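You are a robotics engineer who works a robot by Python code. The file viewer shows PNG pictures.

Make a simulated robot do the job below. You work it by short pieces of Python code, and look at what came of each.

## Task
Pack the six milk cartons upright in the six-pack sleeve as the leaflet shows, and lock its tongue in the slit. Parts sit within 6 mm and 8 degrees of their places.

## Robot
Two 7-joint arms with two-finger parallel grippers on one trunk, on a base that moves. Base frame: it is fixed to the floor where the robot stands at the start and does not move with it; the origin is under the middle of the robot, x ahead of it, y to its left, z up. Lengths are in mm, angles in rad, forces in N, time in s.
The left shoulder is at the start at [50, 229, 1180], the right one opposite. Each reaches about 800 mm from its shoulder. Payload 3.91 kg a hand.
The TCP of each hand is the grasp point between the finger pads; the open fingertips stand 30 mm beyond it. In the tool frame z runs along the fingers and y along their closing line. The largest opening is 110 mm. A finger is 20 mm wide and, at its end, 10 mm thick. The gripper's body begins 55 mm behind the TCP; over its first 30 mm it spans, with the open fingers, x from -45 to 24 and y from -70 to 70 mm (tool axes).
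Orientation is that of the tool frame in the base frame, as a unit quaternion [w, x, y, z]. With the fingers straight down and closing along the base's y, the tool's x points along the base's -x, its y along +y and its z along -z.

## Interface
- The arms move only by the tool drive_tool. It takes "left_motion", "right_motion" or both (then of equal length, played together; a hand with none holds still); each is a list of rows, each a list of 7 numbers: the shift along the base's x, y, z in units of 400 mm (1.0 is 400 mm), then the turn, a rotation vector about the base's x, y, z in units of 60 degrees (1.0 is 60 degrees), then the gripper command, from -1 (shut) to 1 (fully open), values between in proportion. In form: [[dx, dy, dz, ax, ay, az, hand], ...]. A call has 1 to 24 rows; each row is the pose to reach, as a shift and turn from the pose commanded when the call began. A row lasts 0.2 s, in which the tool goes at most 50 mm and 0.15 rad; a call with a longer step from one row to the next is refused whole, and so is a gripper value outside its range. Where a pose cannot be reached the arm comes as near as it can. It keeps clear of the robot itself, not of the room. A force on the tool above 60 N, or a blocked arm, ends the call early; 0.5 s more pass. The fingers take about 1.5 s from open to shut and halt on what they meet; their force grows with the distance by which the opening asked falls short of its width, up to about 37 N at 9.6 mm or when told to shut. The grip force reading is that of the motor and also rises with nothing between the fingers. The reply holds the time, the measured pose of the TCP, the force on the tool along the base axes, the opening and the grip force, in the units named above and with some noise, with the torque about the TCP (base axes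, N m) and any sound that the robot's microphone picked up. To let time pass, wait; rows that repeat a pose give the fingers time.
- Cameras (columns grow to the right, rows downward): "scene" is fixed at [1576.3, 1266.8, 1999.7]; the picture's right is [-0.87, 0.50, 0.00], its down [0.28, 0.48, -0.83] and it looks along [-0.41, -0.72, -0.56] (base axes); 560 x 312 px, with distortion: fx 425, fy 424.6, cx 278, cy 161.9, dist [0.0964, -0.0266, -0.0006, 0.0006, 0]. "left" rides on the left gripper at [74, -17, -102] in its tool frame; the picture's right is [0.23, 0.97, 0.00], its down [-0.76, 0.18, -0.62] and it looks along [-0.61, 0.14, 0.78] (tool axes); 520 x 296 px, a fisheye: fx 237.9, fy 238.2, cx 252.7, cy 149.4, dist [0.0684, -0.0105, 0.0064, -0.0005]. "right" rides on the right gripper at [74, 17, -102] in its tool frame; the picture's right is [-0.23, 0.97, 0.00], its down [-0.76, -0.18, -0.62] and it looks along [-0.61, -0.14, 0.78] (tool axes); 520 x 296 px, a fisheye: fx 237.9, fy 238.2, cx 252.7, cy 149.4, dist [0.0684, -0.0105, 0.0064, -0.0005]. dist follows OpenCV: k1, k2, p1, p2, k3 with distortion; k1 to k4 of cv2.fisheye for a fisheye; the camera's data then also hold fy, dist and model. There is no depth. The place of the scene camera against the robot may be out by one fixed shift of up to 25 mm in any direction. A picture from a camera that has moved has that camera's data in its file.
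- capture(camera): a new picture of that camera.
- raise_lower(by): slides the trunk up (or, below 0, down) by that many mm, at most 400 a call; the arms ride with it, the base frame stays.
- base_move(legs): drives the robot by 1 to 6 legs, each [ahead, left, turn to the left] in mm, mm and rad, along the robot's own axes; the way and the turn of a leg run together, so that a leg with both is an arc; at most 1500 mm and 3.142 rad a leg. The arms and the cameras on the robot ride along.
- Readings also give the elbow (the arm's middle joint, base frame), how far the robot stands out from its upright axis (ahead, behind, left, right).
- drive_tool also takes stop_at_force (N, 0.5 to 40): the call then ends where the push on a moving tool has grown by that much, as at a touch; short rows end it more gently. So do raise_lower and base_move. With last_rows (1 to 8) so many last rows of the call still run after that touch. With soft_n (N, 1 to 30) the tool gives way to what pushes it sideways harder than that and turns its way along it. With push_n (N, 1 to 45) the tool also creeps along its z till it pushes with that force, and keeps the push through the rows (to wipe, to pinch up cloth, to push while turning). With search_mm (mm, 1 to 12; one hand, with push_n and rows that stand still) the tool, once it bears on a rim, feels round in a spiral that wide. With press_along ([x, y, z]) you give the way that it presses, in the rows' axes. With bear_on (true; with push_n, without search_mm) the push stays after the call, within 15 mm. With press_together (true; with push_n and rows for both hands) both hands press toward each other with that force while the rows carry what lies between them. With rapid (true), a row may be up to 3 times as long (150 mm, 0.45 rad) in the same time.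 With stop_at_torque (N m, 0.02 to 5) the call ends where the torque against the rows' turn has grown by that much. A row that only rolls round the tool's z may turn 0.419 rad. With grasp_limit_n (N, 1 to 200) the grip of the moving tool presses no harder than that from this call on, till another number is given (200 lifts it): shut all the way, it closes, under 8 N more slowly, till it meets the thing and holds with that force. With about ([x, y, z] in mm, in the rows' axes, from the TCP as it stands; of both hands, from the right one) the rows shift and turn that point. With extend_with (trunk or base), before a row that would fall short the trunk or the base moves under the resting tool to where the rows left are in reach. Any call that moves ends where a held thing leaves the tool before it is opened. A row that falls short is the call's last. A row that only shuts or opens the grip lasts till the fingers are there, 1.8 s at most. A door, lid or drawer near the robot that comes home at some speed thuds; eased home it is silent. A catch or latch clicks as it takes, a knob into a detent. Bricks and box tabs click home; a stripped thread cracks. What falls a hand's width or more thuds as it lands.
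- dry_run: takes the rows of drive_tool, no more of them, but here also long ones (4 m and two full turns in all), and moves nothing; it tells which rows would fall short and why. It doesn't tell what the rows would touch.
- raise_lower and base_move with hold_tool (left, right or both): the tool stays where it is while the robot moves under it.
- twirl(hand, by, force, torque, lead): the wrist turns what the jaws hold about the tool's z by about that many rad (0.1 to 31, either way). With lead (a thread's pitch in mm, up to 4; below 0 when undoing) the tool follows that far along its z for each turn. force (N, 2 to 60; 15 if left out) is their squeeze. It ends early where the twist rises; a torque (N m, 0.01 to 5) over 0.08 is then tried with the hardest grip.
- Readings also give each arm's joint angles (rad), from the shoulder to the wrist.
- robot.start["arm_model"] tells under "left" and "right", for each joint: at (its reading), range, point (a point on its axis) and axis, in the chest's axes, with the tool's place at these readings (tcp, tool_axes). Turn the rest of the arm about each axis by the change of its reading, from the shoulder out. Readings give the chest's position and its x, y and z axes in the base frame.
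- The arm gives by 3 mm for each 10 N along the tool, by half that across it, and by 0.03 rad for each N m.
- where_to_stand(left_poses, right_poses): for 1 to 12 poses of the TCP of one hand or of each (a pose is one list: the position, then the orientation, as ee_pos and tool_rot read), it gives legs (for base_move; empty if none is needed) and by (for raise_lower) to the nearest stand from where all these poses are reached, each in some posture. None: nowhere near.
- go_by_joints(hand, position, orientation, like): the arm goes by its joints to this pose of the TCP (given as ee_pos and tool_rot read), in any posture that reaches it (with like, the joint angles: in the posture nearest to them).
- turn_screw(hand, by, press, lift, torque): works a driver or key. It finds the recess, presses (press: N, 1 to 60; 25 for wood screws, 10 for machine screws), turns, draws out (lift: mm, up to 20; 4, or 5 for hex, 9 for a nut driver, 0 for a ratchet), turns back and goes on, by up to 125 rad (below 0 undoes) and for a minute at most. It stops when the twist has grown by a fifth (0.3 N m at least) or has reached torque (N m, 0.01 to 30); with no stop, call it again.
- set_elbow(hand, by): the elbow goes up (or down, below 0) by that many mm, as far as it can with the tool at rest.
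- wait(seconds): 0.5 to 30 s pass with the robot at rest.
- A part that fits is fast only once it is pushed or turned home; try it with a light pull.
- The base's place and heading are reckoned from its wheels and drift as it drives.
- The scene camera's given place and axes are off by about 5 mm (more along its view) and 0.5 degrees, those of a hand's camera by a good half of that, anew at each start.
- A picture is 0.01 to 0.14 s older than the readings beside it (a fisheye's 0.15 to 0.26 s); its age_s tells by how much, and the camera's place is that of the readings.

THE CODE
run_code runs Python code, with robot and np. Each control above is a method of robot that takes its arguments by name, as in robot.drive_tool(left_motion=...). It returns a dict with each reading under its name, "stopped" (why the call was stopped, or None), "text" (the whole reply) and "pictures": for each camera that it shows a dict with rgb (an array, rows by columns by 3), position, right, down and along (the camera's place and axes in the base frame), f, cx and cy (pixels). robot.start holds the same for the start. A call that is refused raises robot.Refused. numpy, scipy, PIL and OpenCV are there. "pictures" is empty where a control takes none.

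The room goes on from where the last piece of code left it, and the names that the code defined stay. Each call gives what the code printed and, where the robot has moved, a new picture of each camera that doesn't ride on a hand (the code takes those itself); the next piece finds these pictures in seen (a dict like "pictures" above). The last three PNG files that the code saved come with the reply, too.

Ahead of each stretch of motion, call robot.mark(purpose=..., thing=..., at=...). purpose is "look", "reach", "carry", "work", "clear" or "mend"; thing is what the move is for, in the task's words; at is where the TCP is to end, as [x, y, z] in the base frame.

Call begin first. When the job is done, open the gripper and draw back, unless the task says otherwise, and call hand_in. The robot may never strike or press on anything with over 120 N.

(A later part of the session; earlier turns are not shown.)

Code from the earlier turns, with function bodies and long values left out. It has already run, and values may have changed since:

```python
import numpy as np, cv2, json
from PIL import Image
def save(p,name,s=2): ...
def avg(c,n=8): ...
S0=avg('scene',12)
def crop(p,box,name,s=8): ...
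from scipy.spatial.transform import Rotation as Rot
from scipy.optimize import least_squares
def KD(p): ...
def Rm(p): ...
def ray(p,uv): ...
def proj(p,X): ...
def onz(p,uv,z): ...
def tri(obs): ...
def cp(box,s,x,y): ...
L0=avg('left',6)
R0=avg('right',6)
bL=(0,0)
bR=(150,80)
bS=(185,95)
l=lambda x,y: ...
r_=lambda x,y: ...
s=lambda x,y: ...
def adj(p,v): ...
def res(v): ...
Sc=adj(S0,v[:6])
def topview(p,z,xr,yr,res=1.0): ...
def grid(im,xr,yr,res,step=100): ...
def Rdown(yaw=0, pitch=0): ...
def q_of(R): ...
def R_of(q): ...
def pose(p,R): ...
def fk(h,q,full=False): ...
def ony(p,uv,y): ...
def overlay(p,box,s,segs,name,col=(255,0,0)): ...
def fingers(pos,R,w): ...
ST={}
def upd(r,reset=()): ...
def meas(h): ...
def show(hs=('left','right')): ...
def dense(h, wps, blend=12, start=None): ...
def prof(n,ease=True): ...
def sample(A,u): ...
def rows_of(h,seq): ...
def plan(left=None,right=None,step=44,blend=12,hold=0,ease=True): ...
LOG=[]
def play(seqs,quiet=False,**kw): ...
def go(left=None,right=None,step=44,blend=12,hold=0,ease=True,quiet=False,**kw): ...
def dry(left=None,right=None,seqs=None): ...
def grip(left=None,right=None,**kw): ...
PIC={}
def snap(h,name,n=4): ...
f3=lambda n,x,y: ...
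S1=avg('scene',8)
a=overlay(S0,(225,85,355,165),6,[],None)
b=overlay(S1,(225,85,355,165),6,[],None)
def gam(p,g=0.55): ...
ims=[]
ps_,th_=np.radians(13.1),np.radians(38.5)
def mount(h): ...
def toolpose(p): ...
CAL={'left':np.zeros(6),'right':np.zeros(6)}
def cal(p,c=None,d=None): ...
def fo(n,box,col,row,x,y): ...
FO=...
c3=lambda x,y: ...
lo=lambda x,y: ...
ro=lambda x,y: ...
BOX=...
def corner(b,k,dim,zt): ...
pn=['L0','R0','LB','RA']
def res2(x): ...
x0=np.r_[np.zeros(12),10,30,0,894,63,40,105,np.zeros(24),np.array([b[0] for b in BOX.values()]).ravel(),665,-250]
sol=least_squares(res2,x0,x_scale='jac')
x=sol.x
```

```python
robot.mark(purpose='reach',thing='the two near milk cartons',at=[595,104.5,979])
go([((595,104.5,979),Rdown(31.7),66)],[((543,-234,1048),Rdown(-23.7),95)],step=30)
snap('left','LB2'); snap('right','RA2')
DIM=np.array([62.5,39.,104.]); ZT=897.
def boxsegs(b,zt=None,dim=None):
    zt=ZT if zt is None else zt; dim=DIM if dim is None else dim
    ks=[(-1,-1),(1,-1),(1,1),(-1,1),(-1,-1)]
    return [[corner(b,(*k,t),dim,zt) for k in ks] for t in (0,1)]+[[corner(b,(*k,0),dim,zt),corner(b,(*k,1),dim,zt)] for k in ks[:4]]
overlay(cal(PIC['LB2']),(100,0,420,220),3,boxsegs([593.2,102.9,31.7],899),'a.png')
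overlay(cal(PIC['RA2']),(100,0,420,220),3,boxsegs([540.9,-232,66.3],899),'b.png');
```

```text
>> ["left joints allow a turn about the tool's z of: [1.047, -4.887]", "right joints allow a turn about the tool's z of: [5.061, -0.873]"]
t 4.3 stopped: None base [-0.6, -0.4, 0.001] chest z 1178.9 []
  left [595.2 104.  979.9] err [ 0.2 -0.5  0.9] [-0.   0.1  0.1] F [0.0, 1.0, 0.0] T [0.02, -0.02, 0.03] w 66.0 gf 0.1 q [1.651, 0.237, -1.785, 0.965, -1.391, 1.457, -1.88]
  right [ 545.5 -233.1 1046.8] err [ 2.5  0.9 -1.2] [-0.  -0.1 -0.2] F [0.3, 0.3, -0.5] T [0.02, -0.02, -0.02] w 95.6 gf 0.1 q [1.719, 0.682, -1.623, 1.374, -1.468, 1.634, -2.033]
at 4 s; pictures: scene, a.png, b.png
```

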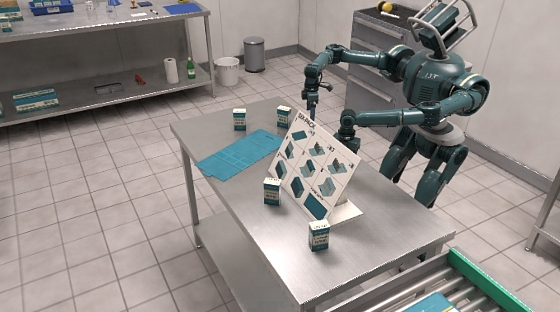

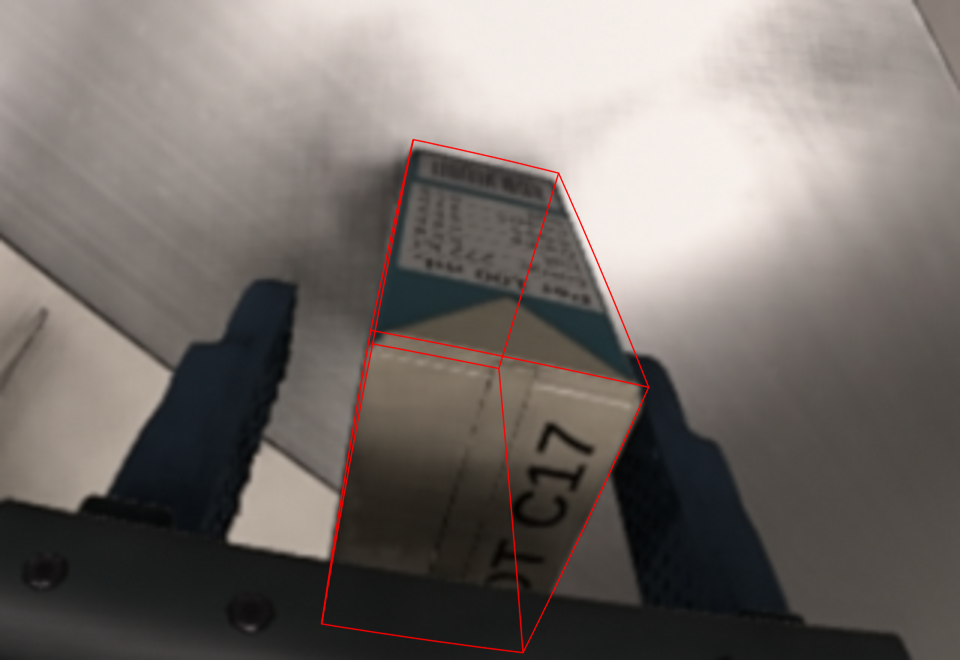

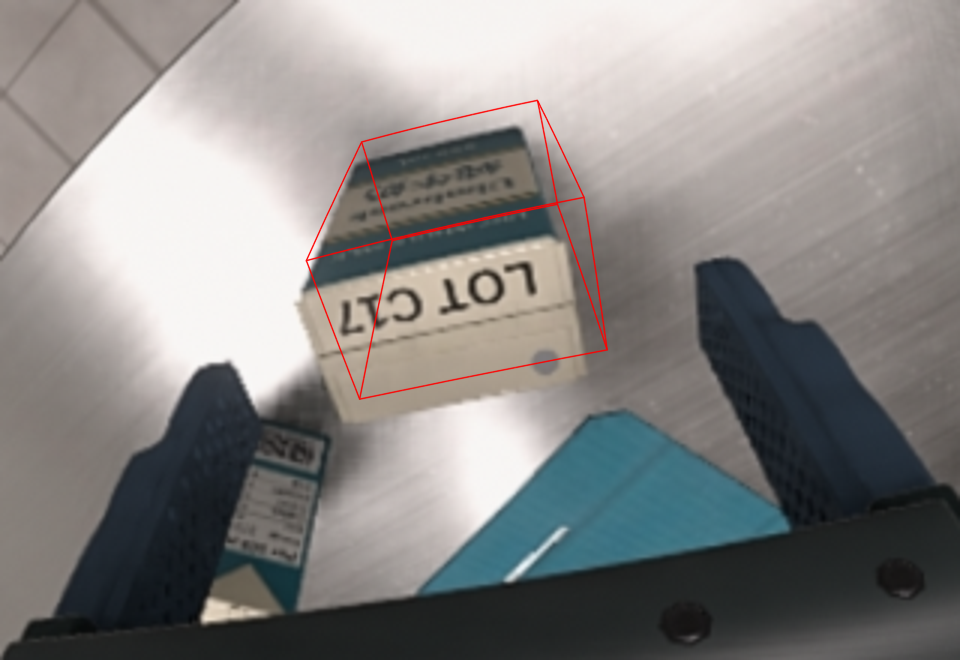

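```python
c2=lambda x,y:cp((100,0),3,x,y)
print('flap RA',onz(cal(PIC['RA']),[c3(822,480),c3(850,476)],899)); print('flap RA2',onz(cal(PIC['RA2']),[c2(590,413),c2(624,409)],899))
print('A RA',onz(cal(PIC['RA']),[c3(742,371),c3(777,471),c3(586,514)],1002))
print('A RA2',onz(cal(PIC['RA2']),[c2(562,236),c2(589,374),c2(344,426),c2(298,298)],1002))
p=snap('right','RA3'); print(np.abs(p['rgb']-PIC['RA2']['rgb']).mean(), toolpose(p)[0], toolpose(PIC['RA2'])[0])
overlay(cal(PIC['RA3']),(100,0,420,220),3,boxsegs([540.9,-232,66.3],899),'b.png');
```

```text
flap RA [[ 660.23 -250.16  899.  ]
 [ 666.81 -237.77  899.  ]]
flap RA2 [[ 659.44 -250.95  899.  ]
 [ 666.67 -237.68  899.  ]]
A RA [[ 536.45 -196.38 1002.  ]
 [ 570.32 -210.79 1002.  ]
 [ 546.57 -270.01 1002.  ]]
A RA2 [[ 540.86 -204.39 1002.  ]
 [ 575.48 -218.61 1002.  ]
 [ 550.67 -278.01 1002.  ]
 [ 516.49 -261.35 1002.  ]]
2.4459757233194734 [ 544.11 -234.16 1047.47] [ 544.11 -234.16 1047.47]
at 4 s; pictures: b.png
```

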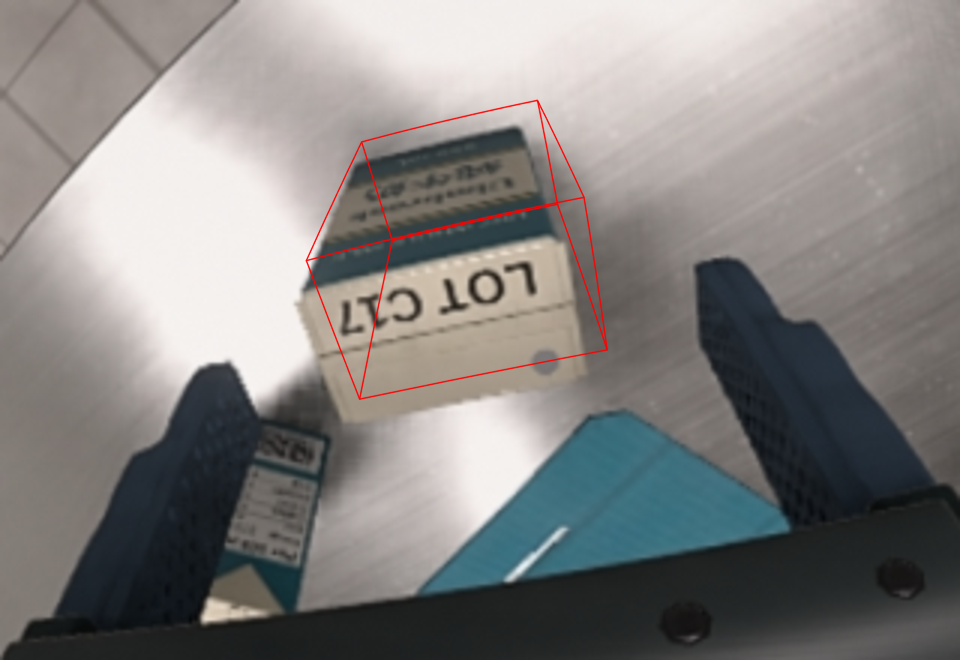

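```python
robot.mark(purpose='reach',thing='the two near milk cartons',at=[546,-241.5,979])
go([(None,None,46)],[((546,-241.5,1030),Rdown(-23.7),90),((546,-241.5,979),None,80)],step=25,blend=6)
grip(0,0,grasp_limit_n=20)
snap('left','LB3'); snap('right','RA4')
a=overlay(PIC['LB3'],(100,0,420,220),3,[],None); b=overlay(PIC['RA4'],(100,0,420,220),3,[],None)
Image.fromarray(np.hstack([a,b])).save('a.png')
```

```text
>> ["left joints allow a turn about the tool's z of: [1.047, -4.887]", "right joints allow a turn about the tool's z of: [5.061, -0.873]"]
t 6.1 stopped: None base [-0.6, -0.4, 0.001] chest z 1178.9 []
  left [595.2 103.9 979.8] err [ 0.2 -0.6  0.8] [-0.   0.1  0.1] F [0.1, -0.2, 0.3] T [-0.02, 0.01, -0.01] w 46.0 gf 0.0 q [1.651, 0.237, -1.785, 0.965, -1.391, 1.457, -1.88]
  right [ 546.3 -241.4  978.8] err [ 0.3  0.1 -0.2] [-0.  -0.1 -0.2] F [-0.5, -0.2, -0.4] T [-0.01, 0.03, 0.01] w 79.9 gf 0.0 q [1.602, 0.696, -1.656, 1.372, -1.536, 1.513, -2.054]
  >> ["left joints allow a turn about the tool's z of: [1.047, -4.887]", "right joints allow a turn about the tool's z of: [5.061, -0.873]"]
t 7.2 stopped: None base [-0.6, -0.4, 0.001] chest z 1178.9 []
  left [595.  104.  979.8] err [ 0.  -0.5  0.8] [-0.   0.1  0.1] F [0.0, 0.2, 0.3] T [0.0, 0.01, 0.01] w 39.8 gf 18.3 q [1.651, 0.239, -1.785, 0.967, -1.391, 1.456, -1.88]
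  right [ 546.2 -241.3  978.8] err [ 0.2  0.2 -0.2] [-0.  -0.1 -0.2] F [0.8, 0.3, 0.6] T [0.02, 0.03, -0.02] w 62.7 gf 18.7 q [1.602, 0.696, -1.656, 1.372, -1.536, 1.511, -2.054]
at 7 s; pictures: scene, a.png
```

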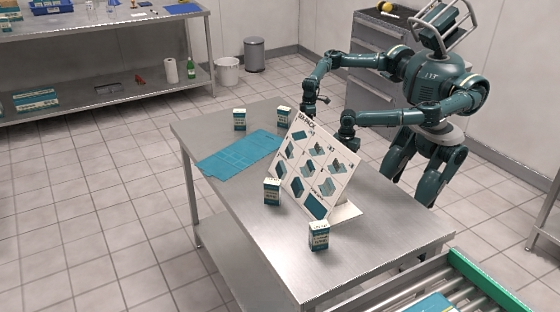

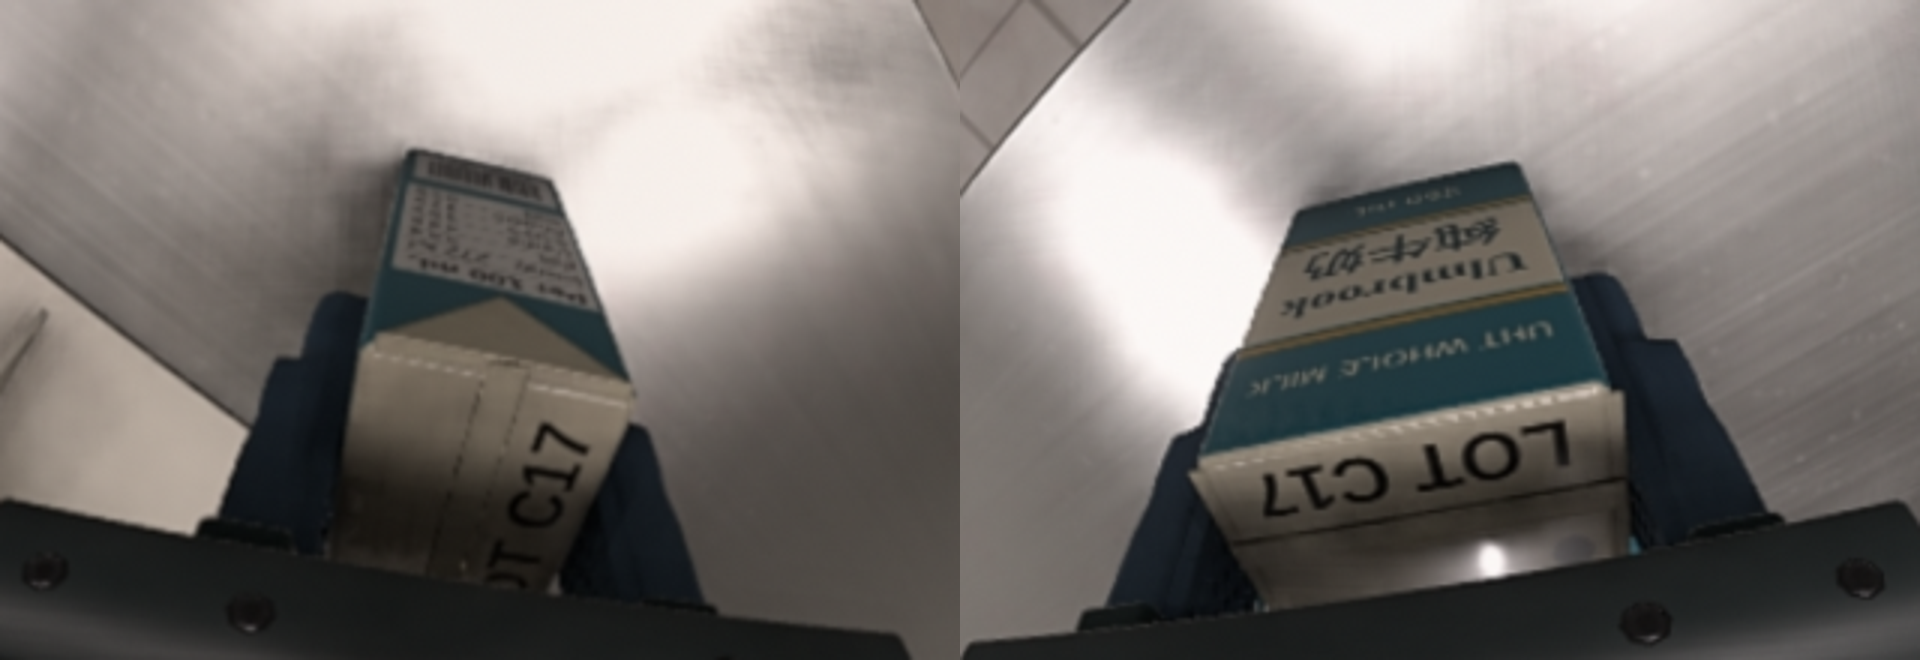

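```python
GZ={'left':979.8,'right':978.8}   # TCP height when the held carton stood on the table
robot.mark(purpose='carry',thing='two milk cartons',at=[400,190,1140])
go([((592,104,1040),None,None),((400,190,1140),Rdown(0),None)],[((544,-240,1040),None,None),((360,-190,1140),Rdown(0),None)],blend=20)
def based(legs,**kw):
    b0=np.array(ST['robot x, y, heading'])
    r=robot.base_move(legs=[[float(a) for a in l_] for l_ in legs],**kw); upd(r,('left','right')); LOG.append(r['text'])
    print([ln for ln in r['text'].split('\n') if not ln.startswith(('time_s','left_','right_','trunk travel','chest '))]); show(); return r
robot.mark(purpose='carry',thing='two milk cartons',at=[1040,-229,1140])
based([[0,-700,0],[0,-680,np.pi/2]]);
```

```text
>> ["left joints allow a turn about the tool's z of: [1.047, -5.411]", "right joints allow a turn about the tool's z of: [5.236, -1.047]"]
t 9.7 stopped: None base [-0.6, -0.4, 0.001] chest z 1180.0 []
  left [ 400.4  189.5 1140.2] err [ 0.4 -0.5  0.2] [ 0.2 -0.2  0. ] F [-1.3, 0.0, -1.6] T [0.02, 0.0, 0.01] w 39.8 gf 18.3 q [2.021, 0.833, -1.625, 1.922, -1.192, 1.728, -2.032]
  right [ 361.4 -190.8 1141.4] err [ 1.4 -0.8  1.4] [-0.  -0.1  0. ] F [-0.1, -0.2, -2.9] T [0.0, 0.01, 0.01] w 62.7 gf 18.4 q [1.927, 0.894, -1.457, 2.063, -1.18, 1.801, -1.911]
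['robot x, y, heading: [447.2, -1142.4, 1.593]', 'stands out: [445.0, 295.0, 506.0, 520.0]', 'cut short: leg 2']
t 22.2 stopped: None base [447.2, -1142.4, 1.593] chest z 1179.9 []
  left [ 247.8 -748.4 1138.8] err [0. 0. 0.] [0. 0. 0.] F [-0.1, 0.4, -3.1] T [0.03, 0.03, 0.0] w 39.8 gf 18.3 q [2.021, 0.833, -1.625, 1.922, -1.192, 1.728, -2.03]
  right [ 626.9 -779.1 1140.9] err [0. 0. 0.] [0. 0. 0.] F [0.5, 0.9, -2.3] T [0.0, 0.04, 0.03] w 62.7 gf 19.2 q [1.927, 0.892, -1.457, 2.063, -1.182, 1.799, -1.909]
at 22 s; pictures: scene
```

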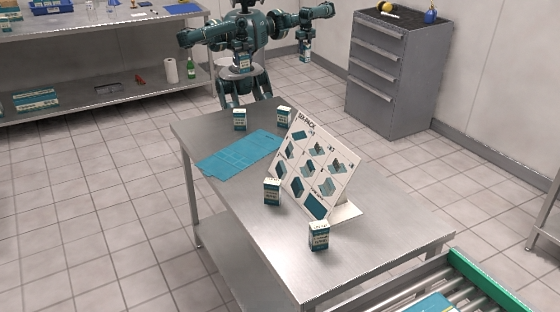

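```python
print(LOG[-1])
snap('right','Rend'); snap('left','Lend')
crop(PIC['Rend'],(0,0,520,296),'a.png',3); crop(PIC['Lend'],(0,0,520,296),'b.png',3)
```

```text
time_s: 22.2
left_ee_pos: [247.8, -748.4, 1138.8]
left_tool_rot: [0.001, 0.716, -0.698, -0.002]
left_contact_force: [-0.1, 0.4, -3.1]
left_torque: [0.03, 0.03, 0.0]
left_width: 39.8
left_finger_force: 18.3
left_joint angles: [2.021, 0.833, -1.625, 1.922, -1.192, 1.728, -2.03]
left_elbow: [-5.0, -903.7, 1276.1]
right_ee_pos: [626.9, -779.1, 1140.9]
right_tool_rot: [0.0, 0.714, -0.7, 0.0]
right_contact_force: [0.5, 0.9, -2.3]
right_torque: [0.0, 0.04, 0.03]
right_width: 62.7
right_finger_force: 19.2
right_joint angles: [1.927, 0.892, -1.457, 2.063, -1.182, 1.799, -1.909]
right_elbow: [898.2, -887.2, 1254.3]
trunk travel left (down, up): [-400.0, 103.0]
robot x, y, heading: [447.2, -1142.4, 1.593]
stands out: [445.0, 295.0, 506.0, 520.0]
chest position: [447.7, -1144.1, 1179.9]
chest axes: [[-0.0244, 0.9997, -0.0003], [-0.9997, -0.0244, 0.0003], [0.0003, 0.0003, 1.0]]
cut short: leg 2
at 22 s; pictures: a.png, b.png
```

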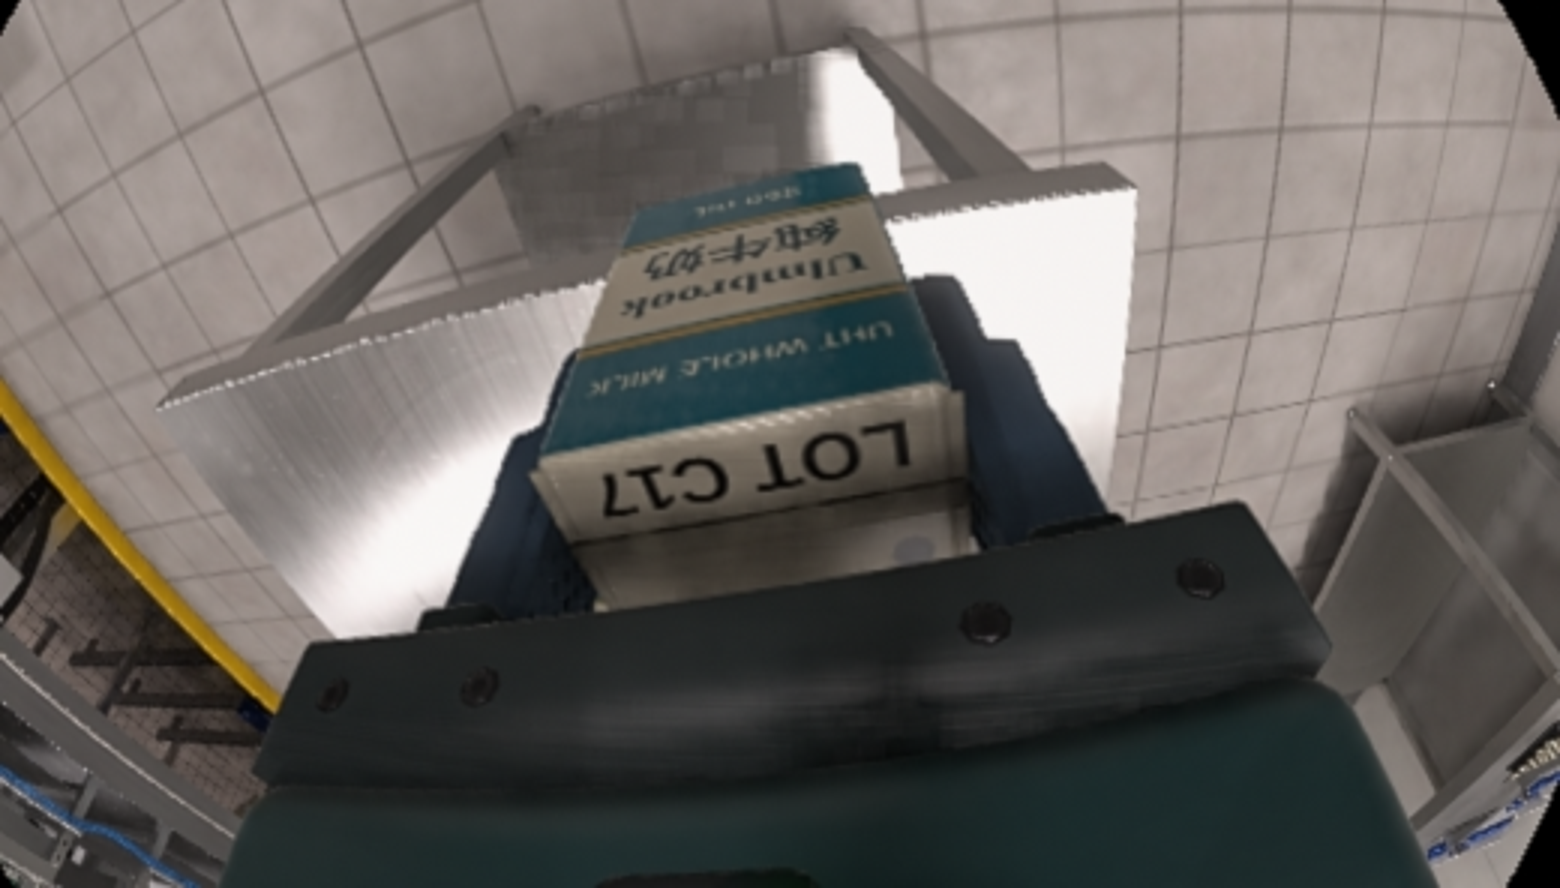

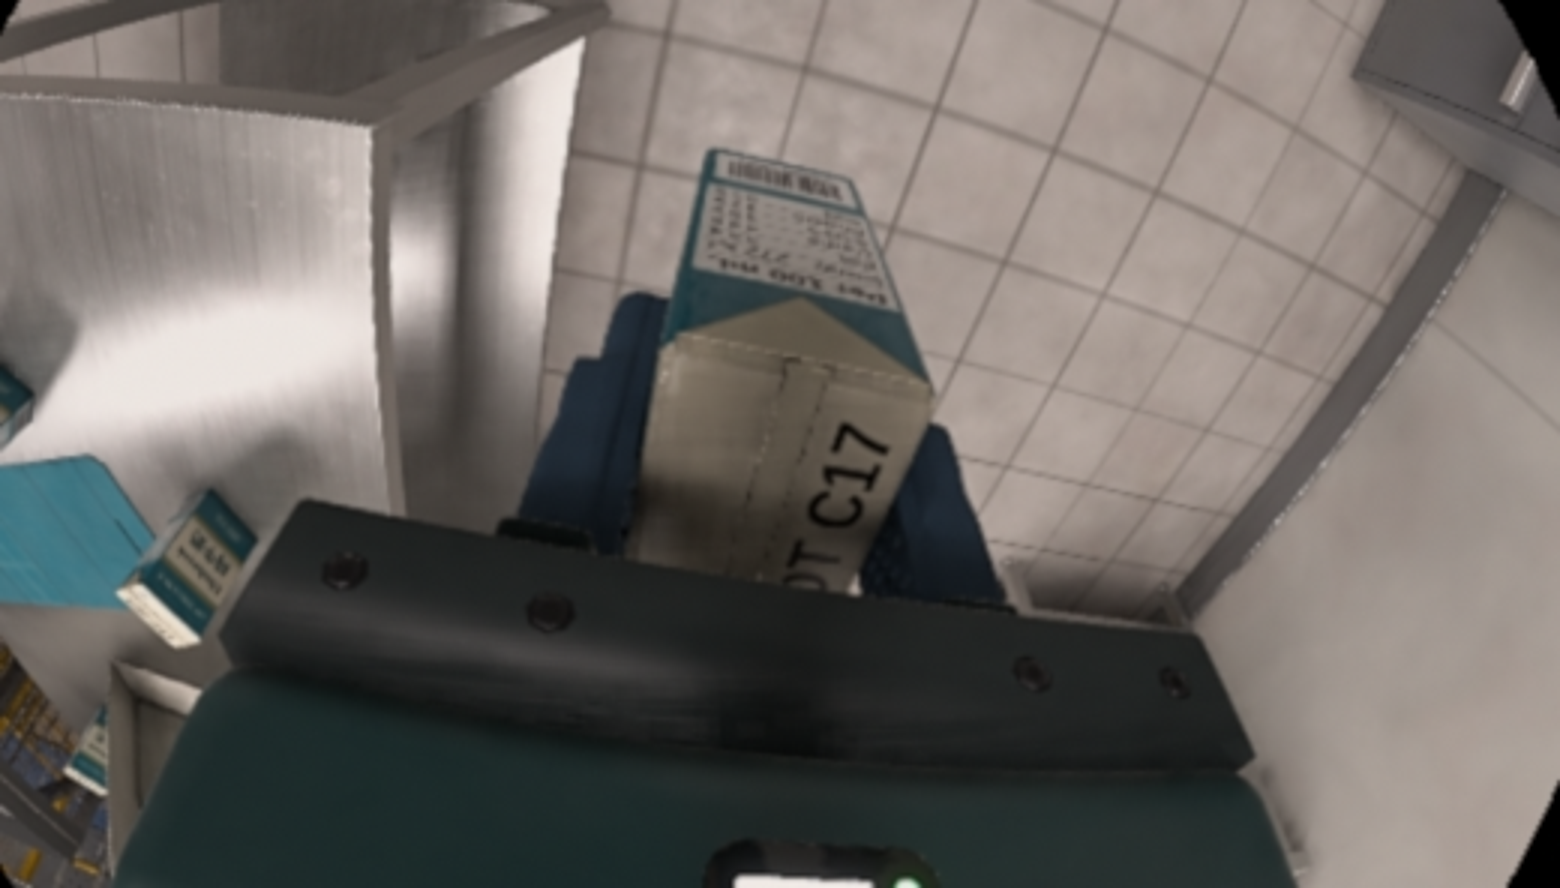

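```python
for z in (893,899):
    print(z,'R corners',onz(cal(PIC['Rend']),[c3(1138,188),c3(156,409),c3(1115,480),c3(330,630)],z))
    print(z,'L corner',onz(cal(PIC['Lend']),[c3(374,128),c3(390,505),c3(0,95)],z))
    print('E bot',onz(cal(PIC['Lend']),[c3(212,490),c3(257,538),c3(92,455)],z), 'E top',onz(cal(PIC['Lend']),[c3(117,596),c3(175,648),c3(200,640)],z+105))
print(tri([(cal(PIC['Rend']),c3(1138,188)),(cal(PIC['Lend']),c3(374,128))]))
print('start: corner',onz(cal(R0),[(70,148)],897),onz(cal(L0),[(421,81)],897))
print('scene corners',onz(Sc,[cp(bS,9,846,10),(169.7,124),(301.5,304.5),(455,231)],892.4))
```

```text
893 R corners [[ 436.2  -713.98  893.  ]
 [1105.3  -712.2   893.  ]
 [ 433.13 -502.47  893.  ]
 [1106.63 -453.77  893.  ]]
893 L corner [[ 441.02 -713.81  893.  ]
 [ 442.68 -443.84  893.  ]
 [ 725.01 -714.4   893.  ]]
E bot [[ 603.84 -413.73  893.  ]
 [ 571.9  -368.6   893.  ]
 [ 731.43 -417.13  893.  ]] E top [[ 635.41 -393.47  998.  ]
 [ 600.24 -343.78  998.  ]
 [ 567.93 -368.21  998.  ]]
899 R corners [[ 439.2  -716.41  899.  ]
 [1096.9  -714.65  899.  ]
 [ 436.18 -508.5   899.  ]
 [1098.2  -460.63  899.  ]]
899 L corner [[ 438.08 -715.75  899.  ]
 [ 439.71 -450.37  899.  ]
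 [ 717.23 -716.33  899.  ]]
E bot [[ 598.12 -420.78  899.  ]
 [ 566.73 -376.41  899.  ]
 [ 723.55 -424.12  899.  ]] E top [[ 626.51 -404.   1004.  ]
 [ 592.19 -355.51 1004.  ]
 [ 560.66 -379.34 1004.  ]]
(array([ 438.59, -715.65,  897.82]), [array([0.01, 0.17]), array([ 0.04, -0.17])])
start: corner [[ 439.37 -699.82  897.  ]] [[452.56 578.36 897.  ]]
scene corners [[ 450.45 -702.47  892.4 ]
 [1107.82 -683.22  892.4 ]
 [1109.66  584.72  892.4 ]
 [ 454.51  586.69  892.4 ]]
at 22 s; pictures: none, as the robot has not moved
```

```python
def legs_to(targets):
    b=np.array(ST['robot x, y, heading'],float); out=[]
    for t in targets:
        t=np.array([t[0],t[1],np.radians(t[2])]); th=(t[2]-b[2]+np.pi)%(2*np.pi)-np.pi
        c,s_=np.cos(b[2]),np.sin(b[2]); d=np.array([[c,s_],[-s_,c]])@(t[:2]-b[:2])
        if abs(th)>1e-4: d=np.linalg.solve(np.array([[np.sin(th),-(1-np.cos(th))],[1-np.cos(th),np.sin(th)]])/th,d)
        out.append([d[0],d[1],th]); b=t
    return out
ZT=897.8
lg=legs_to([(1400,-1050,91.3),(1405,-480,115)]); print(lg)
robot.mark(purpose='carry',thing='two milk cartons',at=[1060,-200,1140])
based(lg)
snap('right','Rf'); snap('left','Lf')
crop(PIC['Rf'],(0,0,520,296),'a.png',3); crop(PIC['Lf'],(0,0,520,296),'b.png',3)
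```

```text
[[np.float64(70.991516937107), np.float64(-954.6338683132079), np.float64(0.0004856070708227911)], [np.float64(557.8846110752489), np.float64(-135.50856120033814), np.float64(0.4136430327226561)]]
['robot x, y, heading: [1412.1, -484.9, 1.981]', 'stands out: [446.0, 295.0, 506.0, 519.0]']
t 34.1 stopped: None base [1412.1, -484.9, 1.981] chest z 1179.6 []
  left [1081.9 -196.5 1139.3] err [0. 0. 0.] [0. 0. 0.] F [-0.5, 1.2, -2.4] T [-0.01, 0.01, -0.05] w 39.8 gf 18.4 q [2.021, 0.833, -1.625, 1.922, -1.192, 1.728, -2.03]
  right [1445.3  -80.6 1142.9] err [0. 0. 0.] [0. 0. 0.] F [0.2, -0.7, -3.2] T [0.0, -0.03, -0.03] w 62.7 gf 19.3 q [1.927, 0.892, -1.457, 2.065, -1.182, 1.799, -1.909]
at 34 s; pictures: scene, a.png, b.png
```

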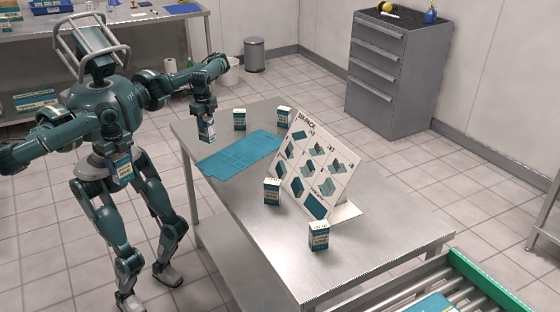

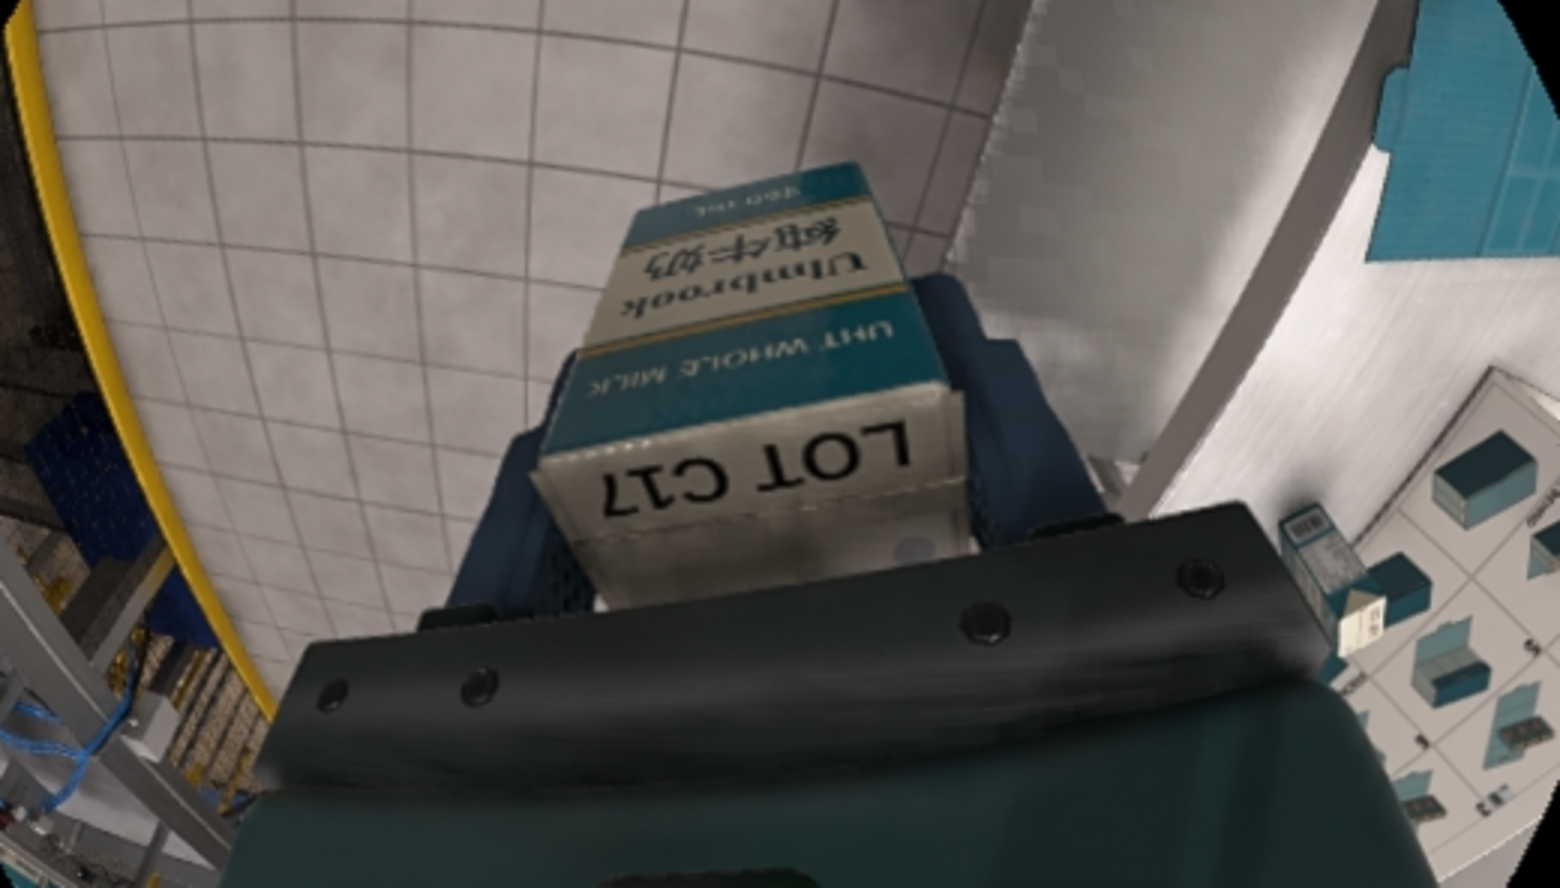

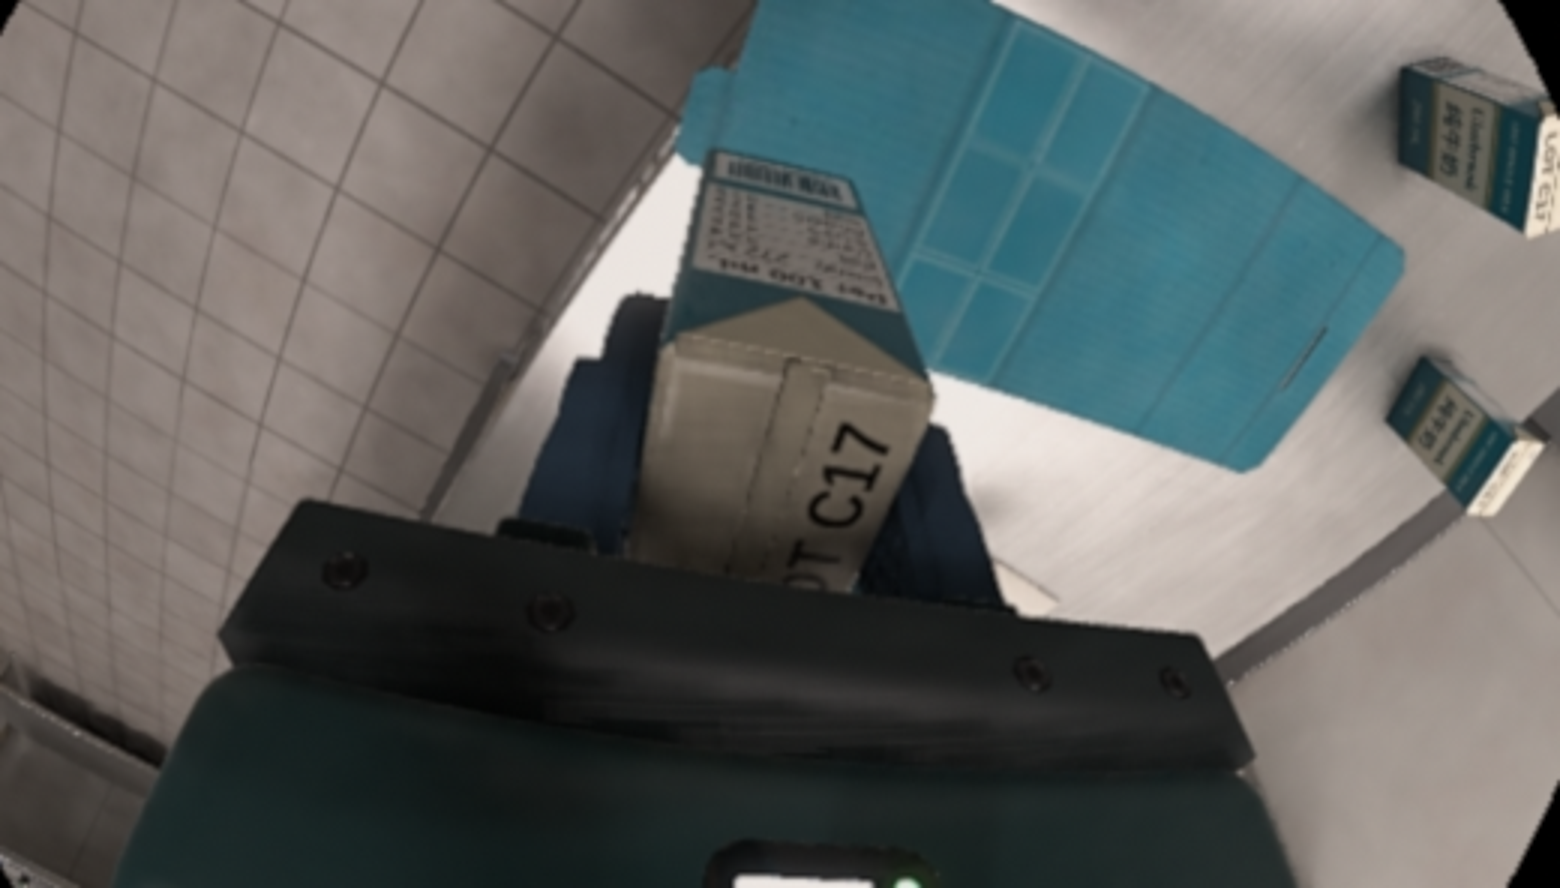

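```python
xr,yr=(540,1180),(-560,20)
Image.fromarray(grid(topview(cal(PIC['Lf']),ZT+1.5,xr,yr,.5),xr,yr,.5,50)).save('a.png')
xr2,yr2=(860,1180),(-360,220)
Image.fromarray(grid(topview(cal(PIC['Rf']),ZT+1.5,xr2,yr2,.5),xr2,yr2,.5,50)).save('b.png')
def planeview(p,o,eu,ev,ur,vr,res):
    U,V=np.meshgrid(np.arange(ur[0],ur[1],res),np.arange(vr[0],vr[1],res))
    X=np.array(o)+U.reshape(-1,1)*np.array(eu)+V.reshape(-1,1)*np.array(ev)
    uv=proj(p,X).reshape(*U.shape,2).astype(np.float32)
    return np.clip(cv2.remap(np.asarray(p['rgb']).astype(np.float32),uv[...,0],uv[...,1],cv2.INTER_CUBIC),0,255).astype(np.uint8)
Image.fromarray(planeview(cal(PIC['Rf']),(715,-90,1160),(0,1,0),(0.5,0,-0.866),(-30,470),(-10,330),.4)).save('c.png')
```

```text
at 34 s; pictures: a.png, b.png, c.png
```

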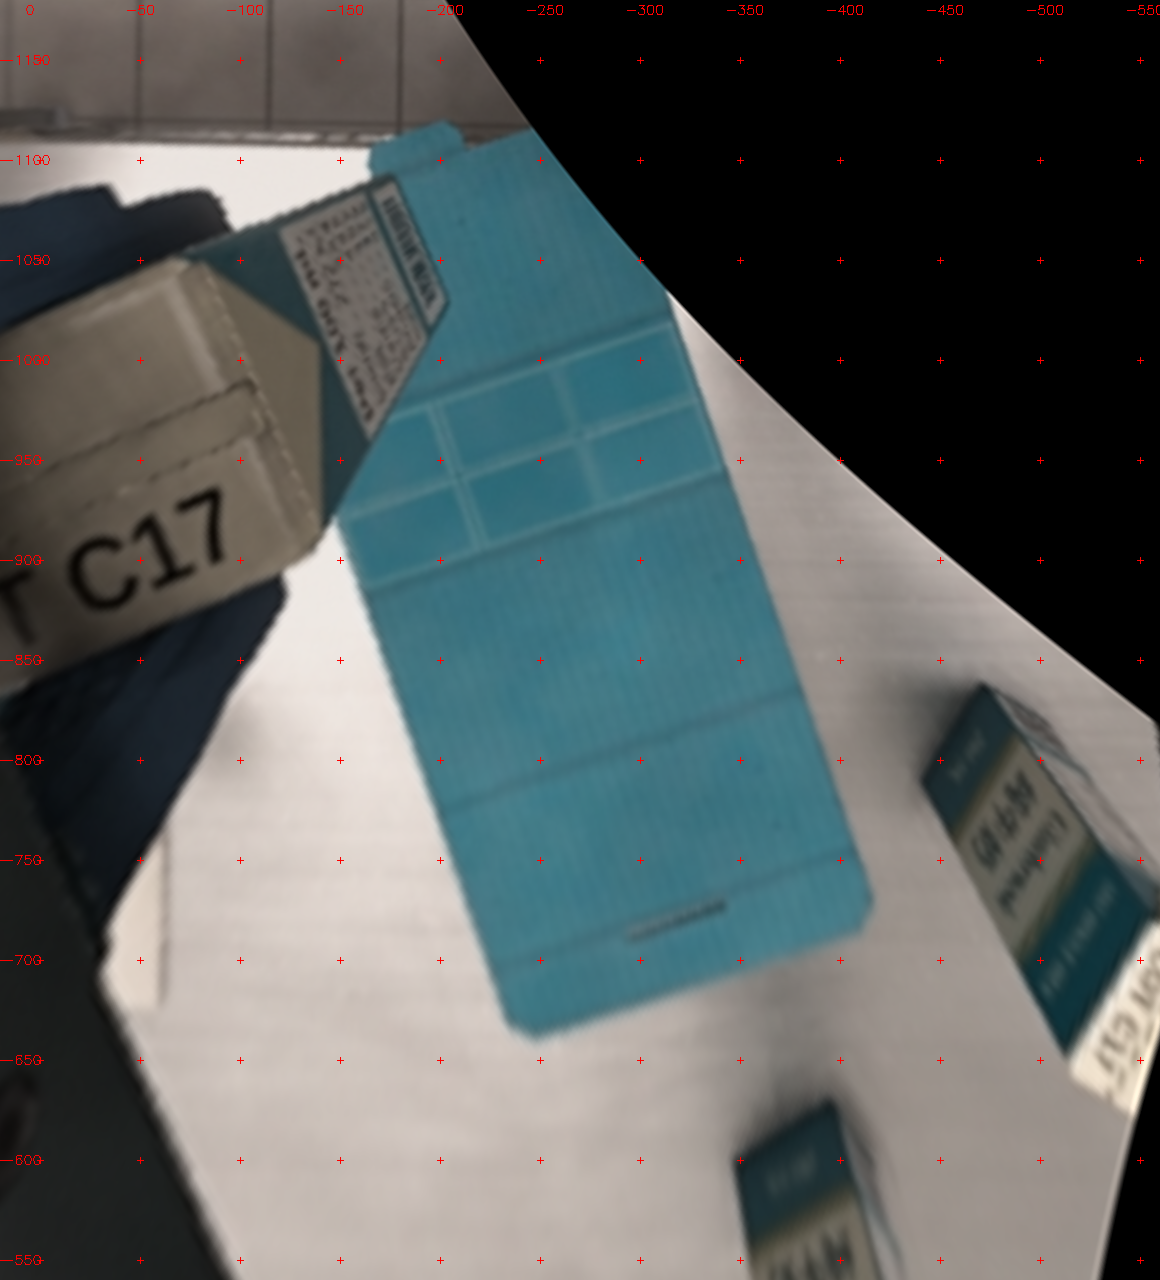

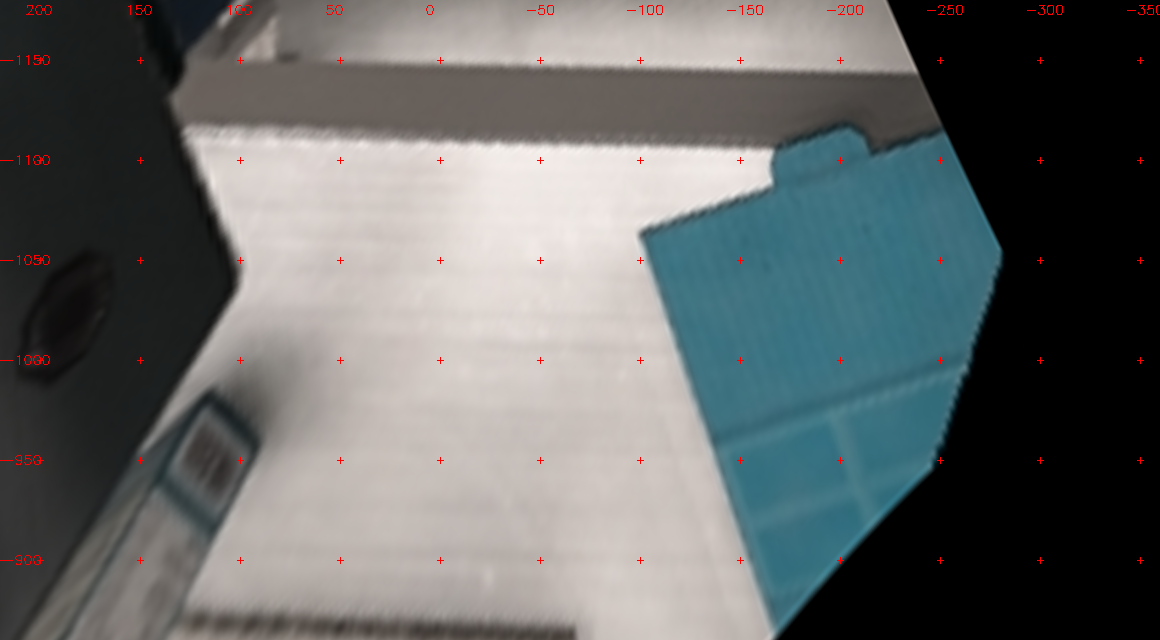

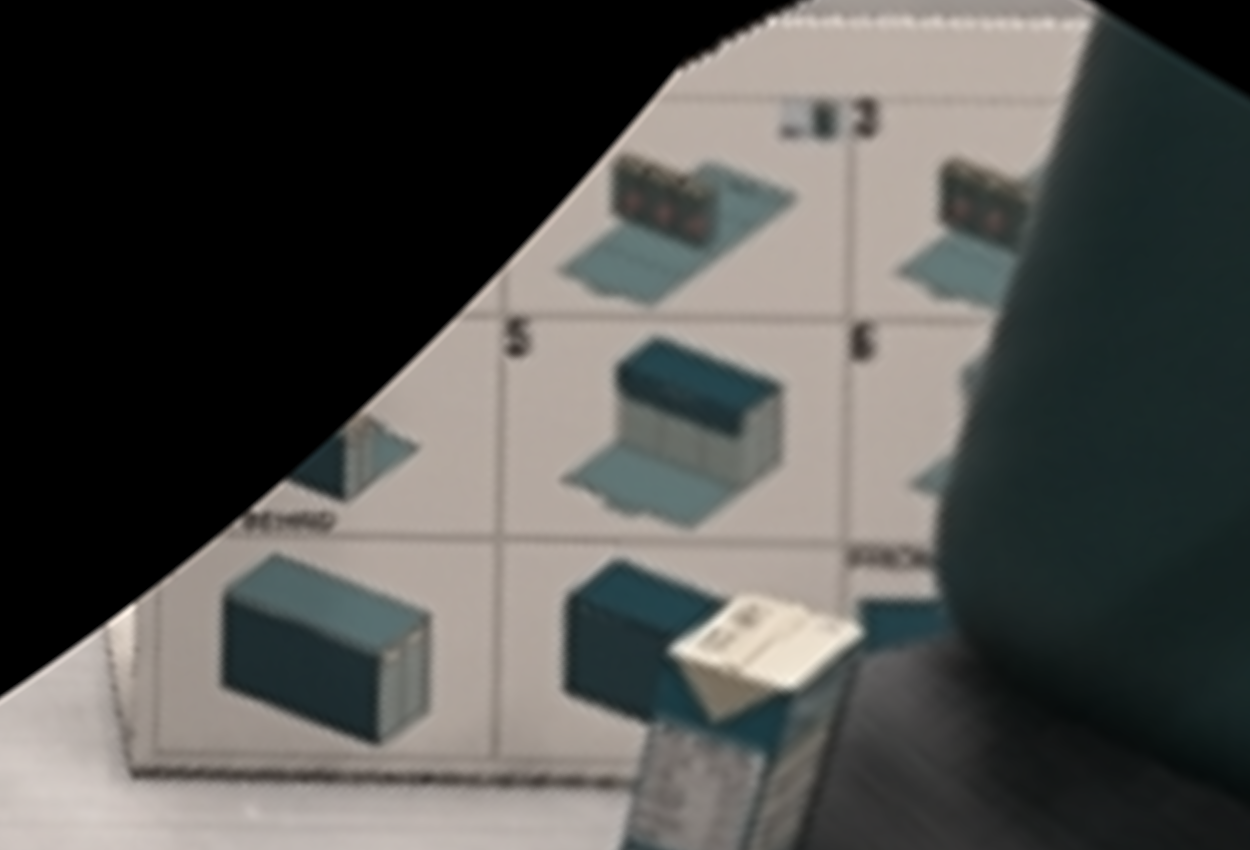

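```python
def frame(S):
    a=np.radians(S[2]); return np.array([S[0],S[1],0.]),np.array([np.cos(a),np.sin(a),0]),np.array([-np.sin(a),np.cos(a),0])
def W(S,u,v,z):
    o,eu,ev=frame(S); return o+u*eu+v*ev+[0,0,z]
def sview(p,S,z,ur=(-300,200),vr=(-130,130),res=1/3,step=20):
    # picture: u to the right, v up
    o,eu,ev=frame(S); im=planeview(p,o+[0,0,z],eu,-ev,ur,(-vr[1],-vr[0]),res).copy(); raw=im.copy()
    for u in np.arange(np.ceil(ur[0]/step)*step,ur[1],step):
        c=int(round((u-ur[0])/res)); cv2.line(im,(c,0),(c,8),(255,0,0),1); cv2.putText(im,str(int(u)),(c-14,20),0,.38,(255,0,0),1)
    for v_ in np.arange(np.ceil(vr[0]/step)*step,vr[1],step):
        r=int(round((vr[1]-v_)/res)); cv2.line(im,(0,r),(8,r),(255,0,0),1); cv2.putText(im,str(int(v_)),(10,r+4),0,.38,(255,0,0),1)
    return im,raw
SL=[952.7,-241.3,18.6]
im,raw=sview(cal(PIC['Lf']),SL,ZT+1.5); im2,raw2=sview(cal(PIC['Rf']),SL,ZT+1.5)
Image.fromarray(im).save('a.png')
import matplotlib; matplotlib.use('Agg'); import matplotlib.pyplot as plt
fig,ax=plt.subplots(3,1,figsize=(16,10)); us=np.arange(-300,200,1/3); vs=130-np.arange(0,260,1/3)
for (a_,b_) in [(-85,-45),(-15,15),(45,85)]:
    m=(vs>a_)&(vs<b_); ax[0].plot(us,raw[m].astype(float).mean(0)[:,1],label=str(a_)); ax[1].plot(us,raw2[m].astype(float).mean(0)[:,1],label=str(a_))
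for (a_,b_) in [(-230,-170),(-140,-60),(-35,-8),(8,35)]:
    m=(us>a_)&(us<b_); ax[2].plot(vs,raw[:,m].astype(float).mean(1)[:,1],label=str(a_))
for a_ in ax: a_.grid(True,which='both'); a_.minorticks_on(); a_.legend(); a_.set_ylim(70,190)
plt.tight_layout(); plt.savefig('b.png'); plt.close()
```

```text
Traceback (most recent call last):
  File "code23", line 17, in <module>
    import matplotlib; matplotlib.use('Agg'); import matplotlib.pyplot as plt
    ^^^^^^^^^^^^^^^^^
ModuleNotFoundError: No module named 'matplotlib'
at 34 s; pictures: a.png
```

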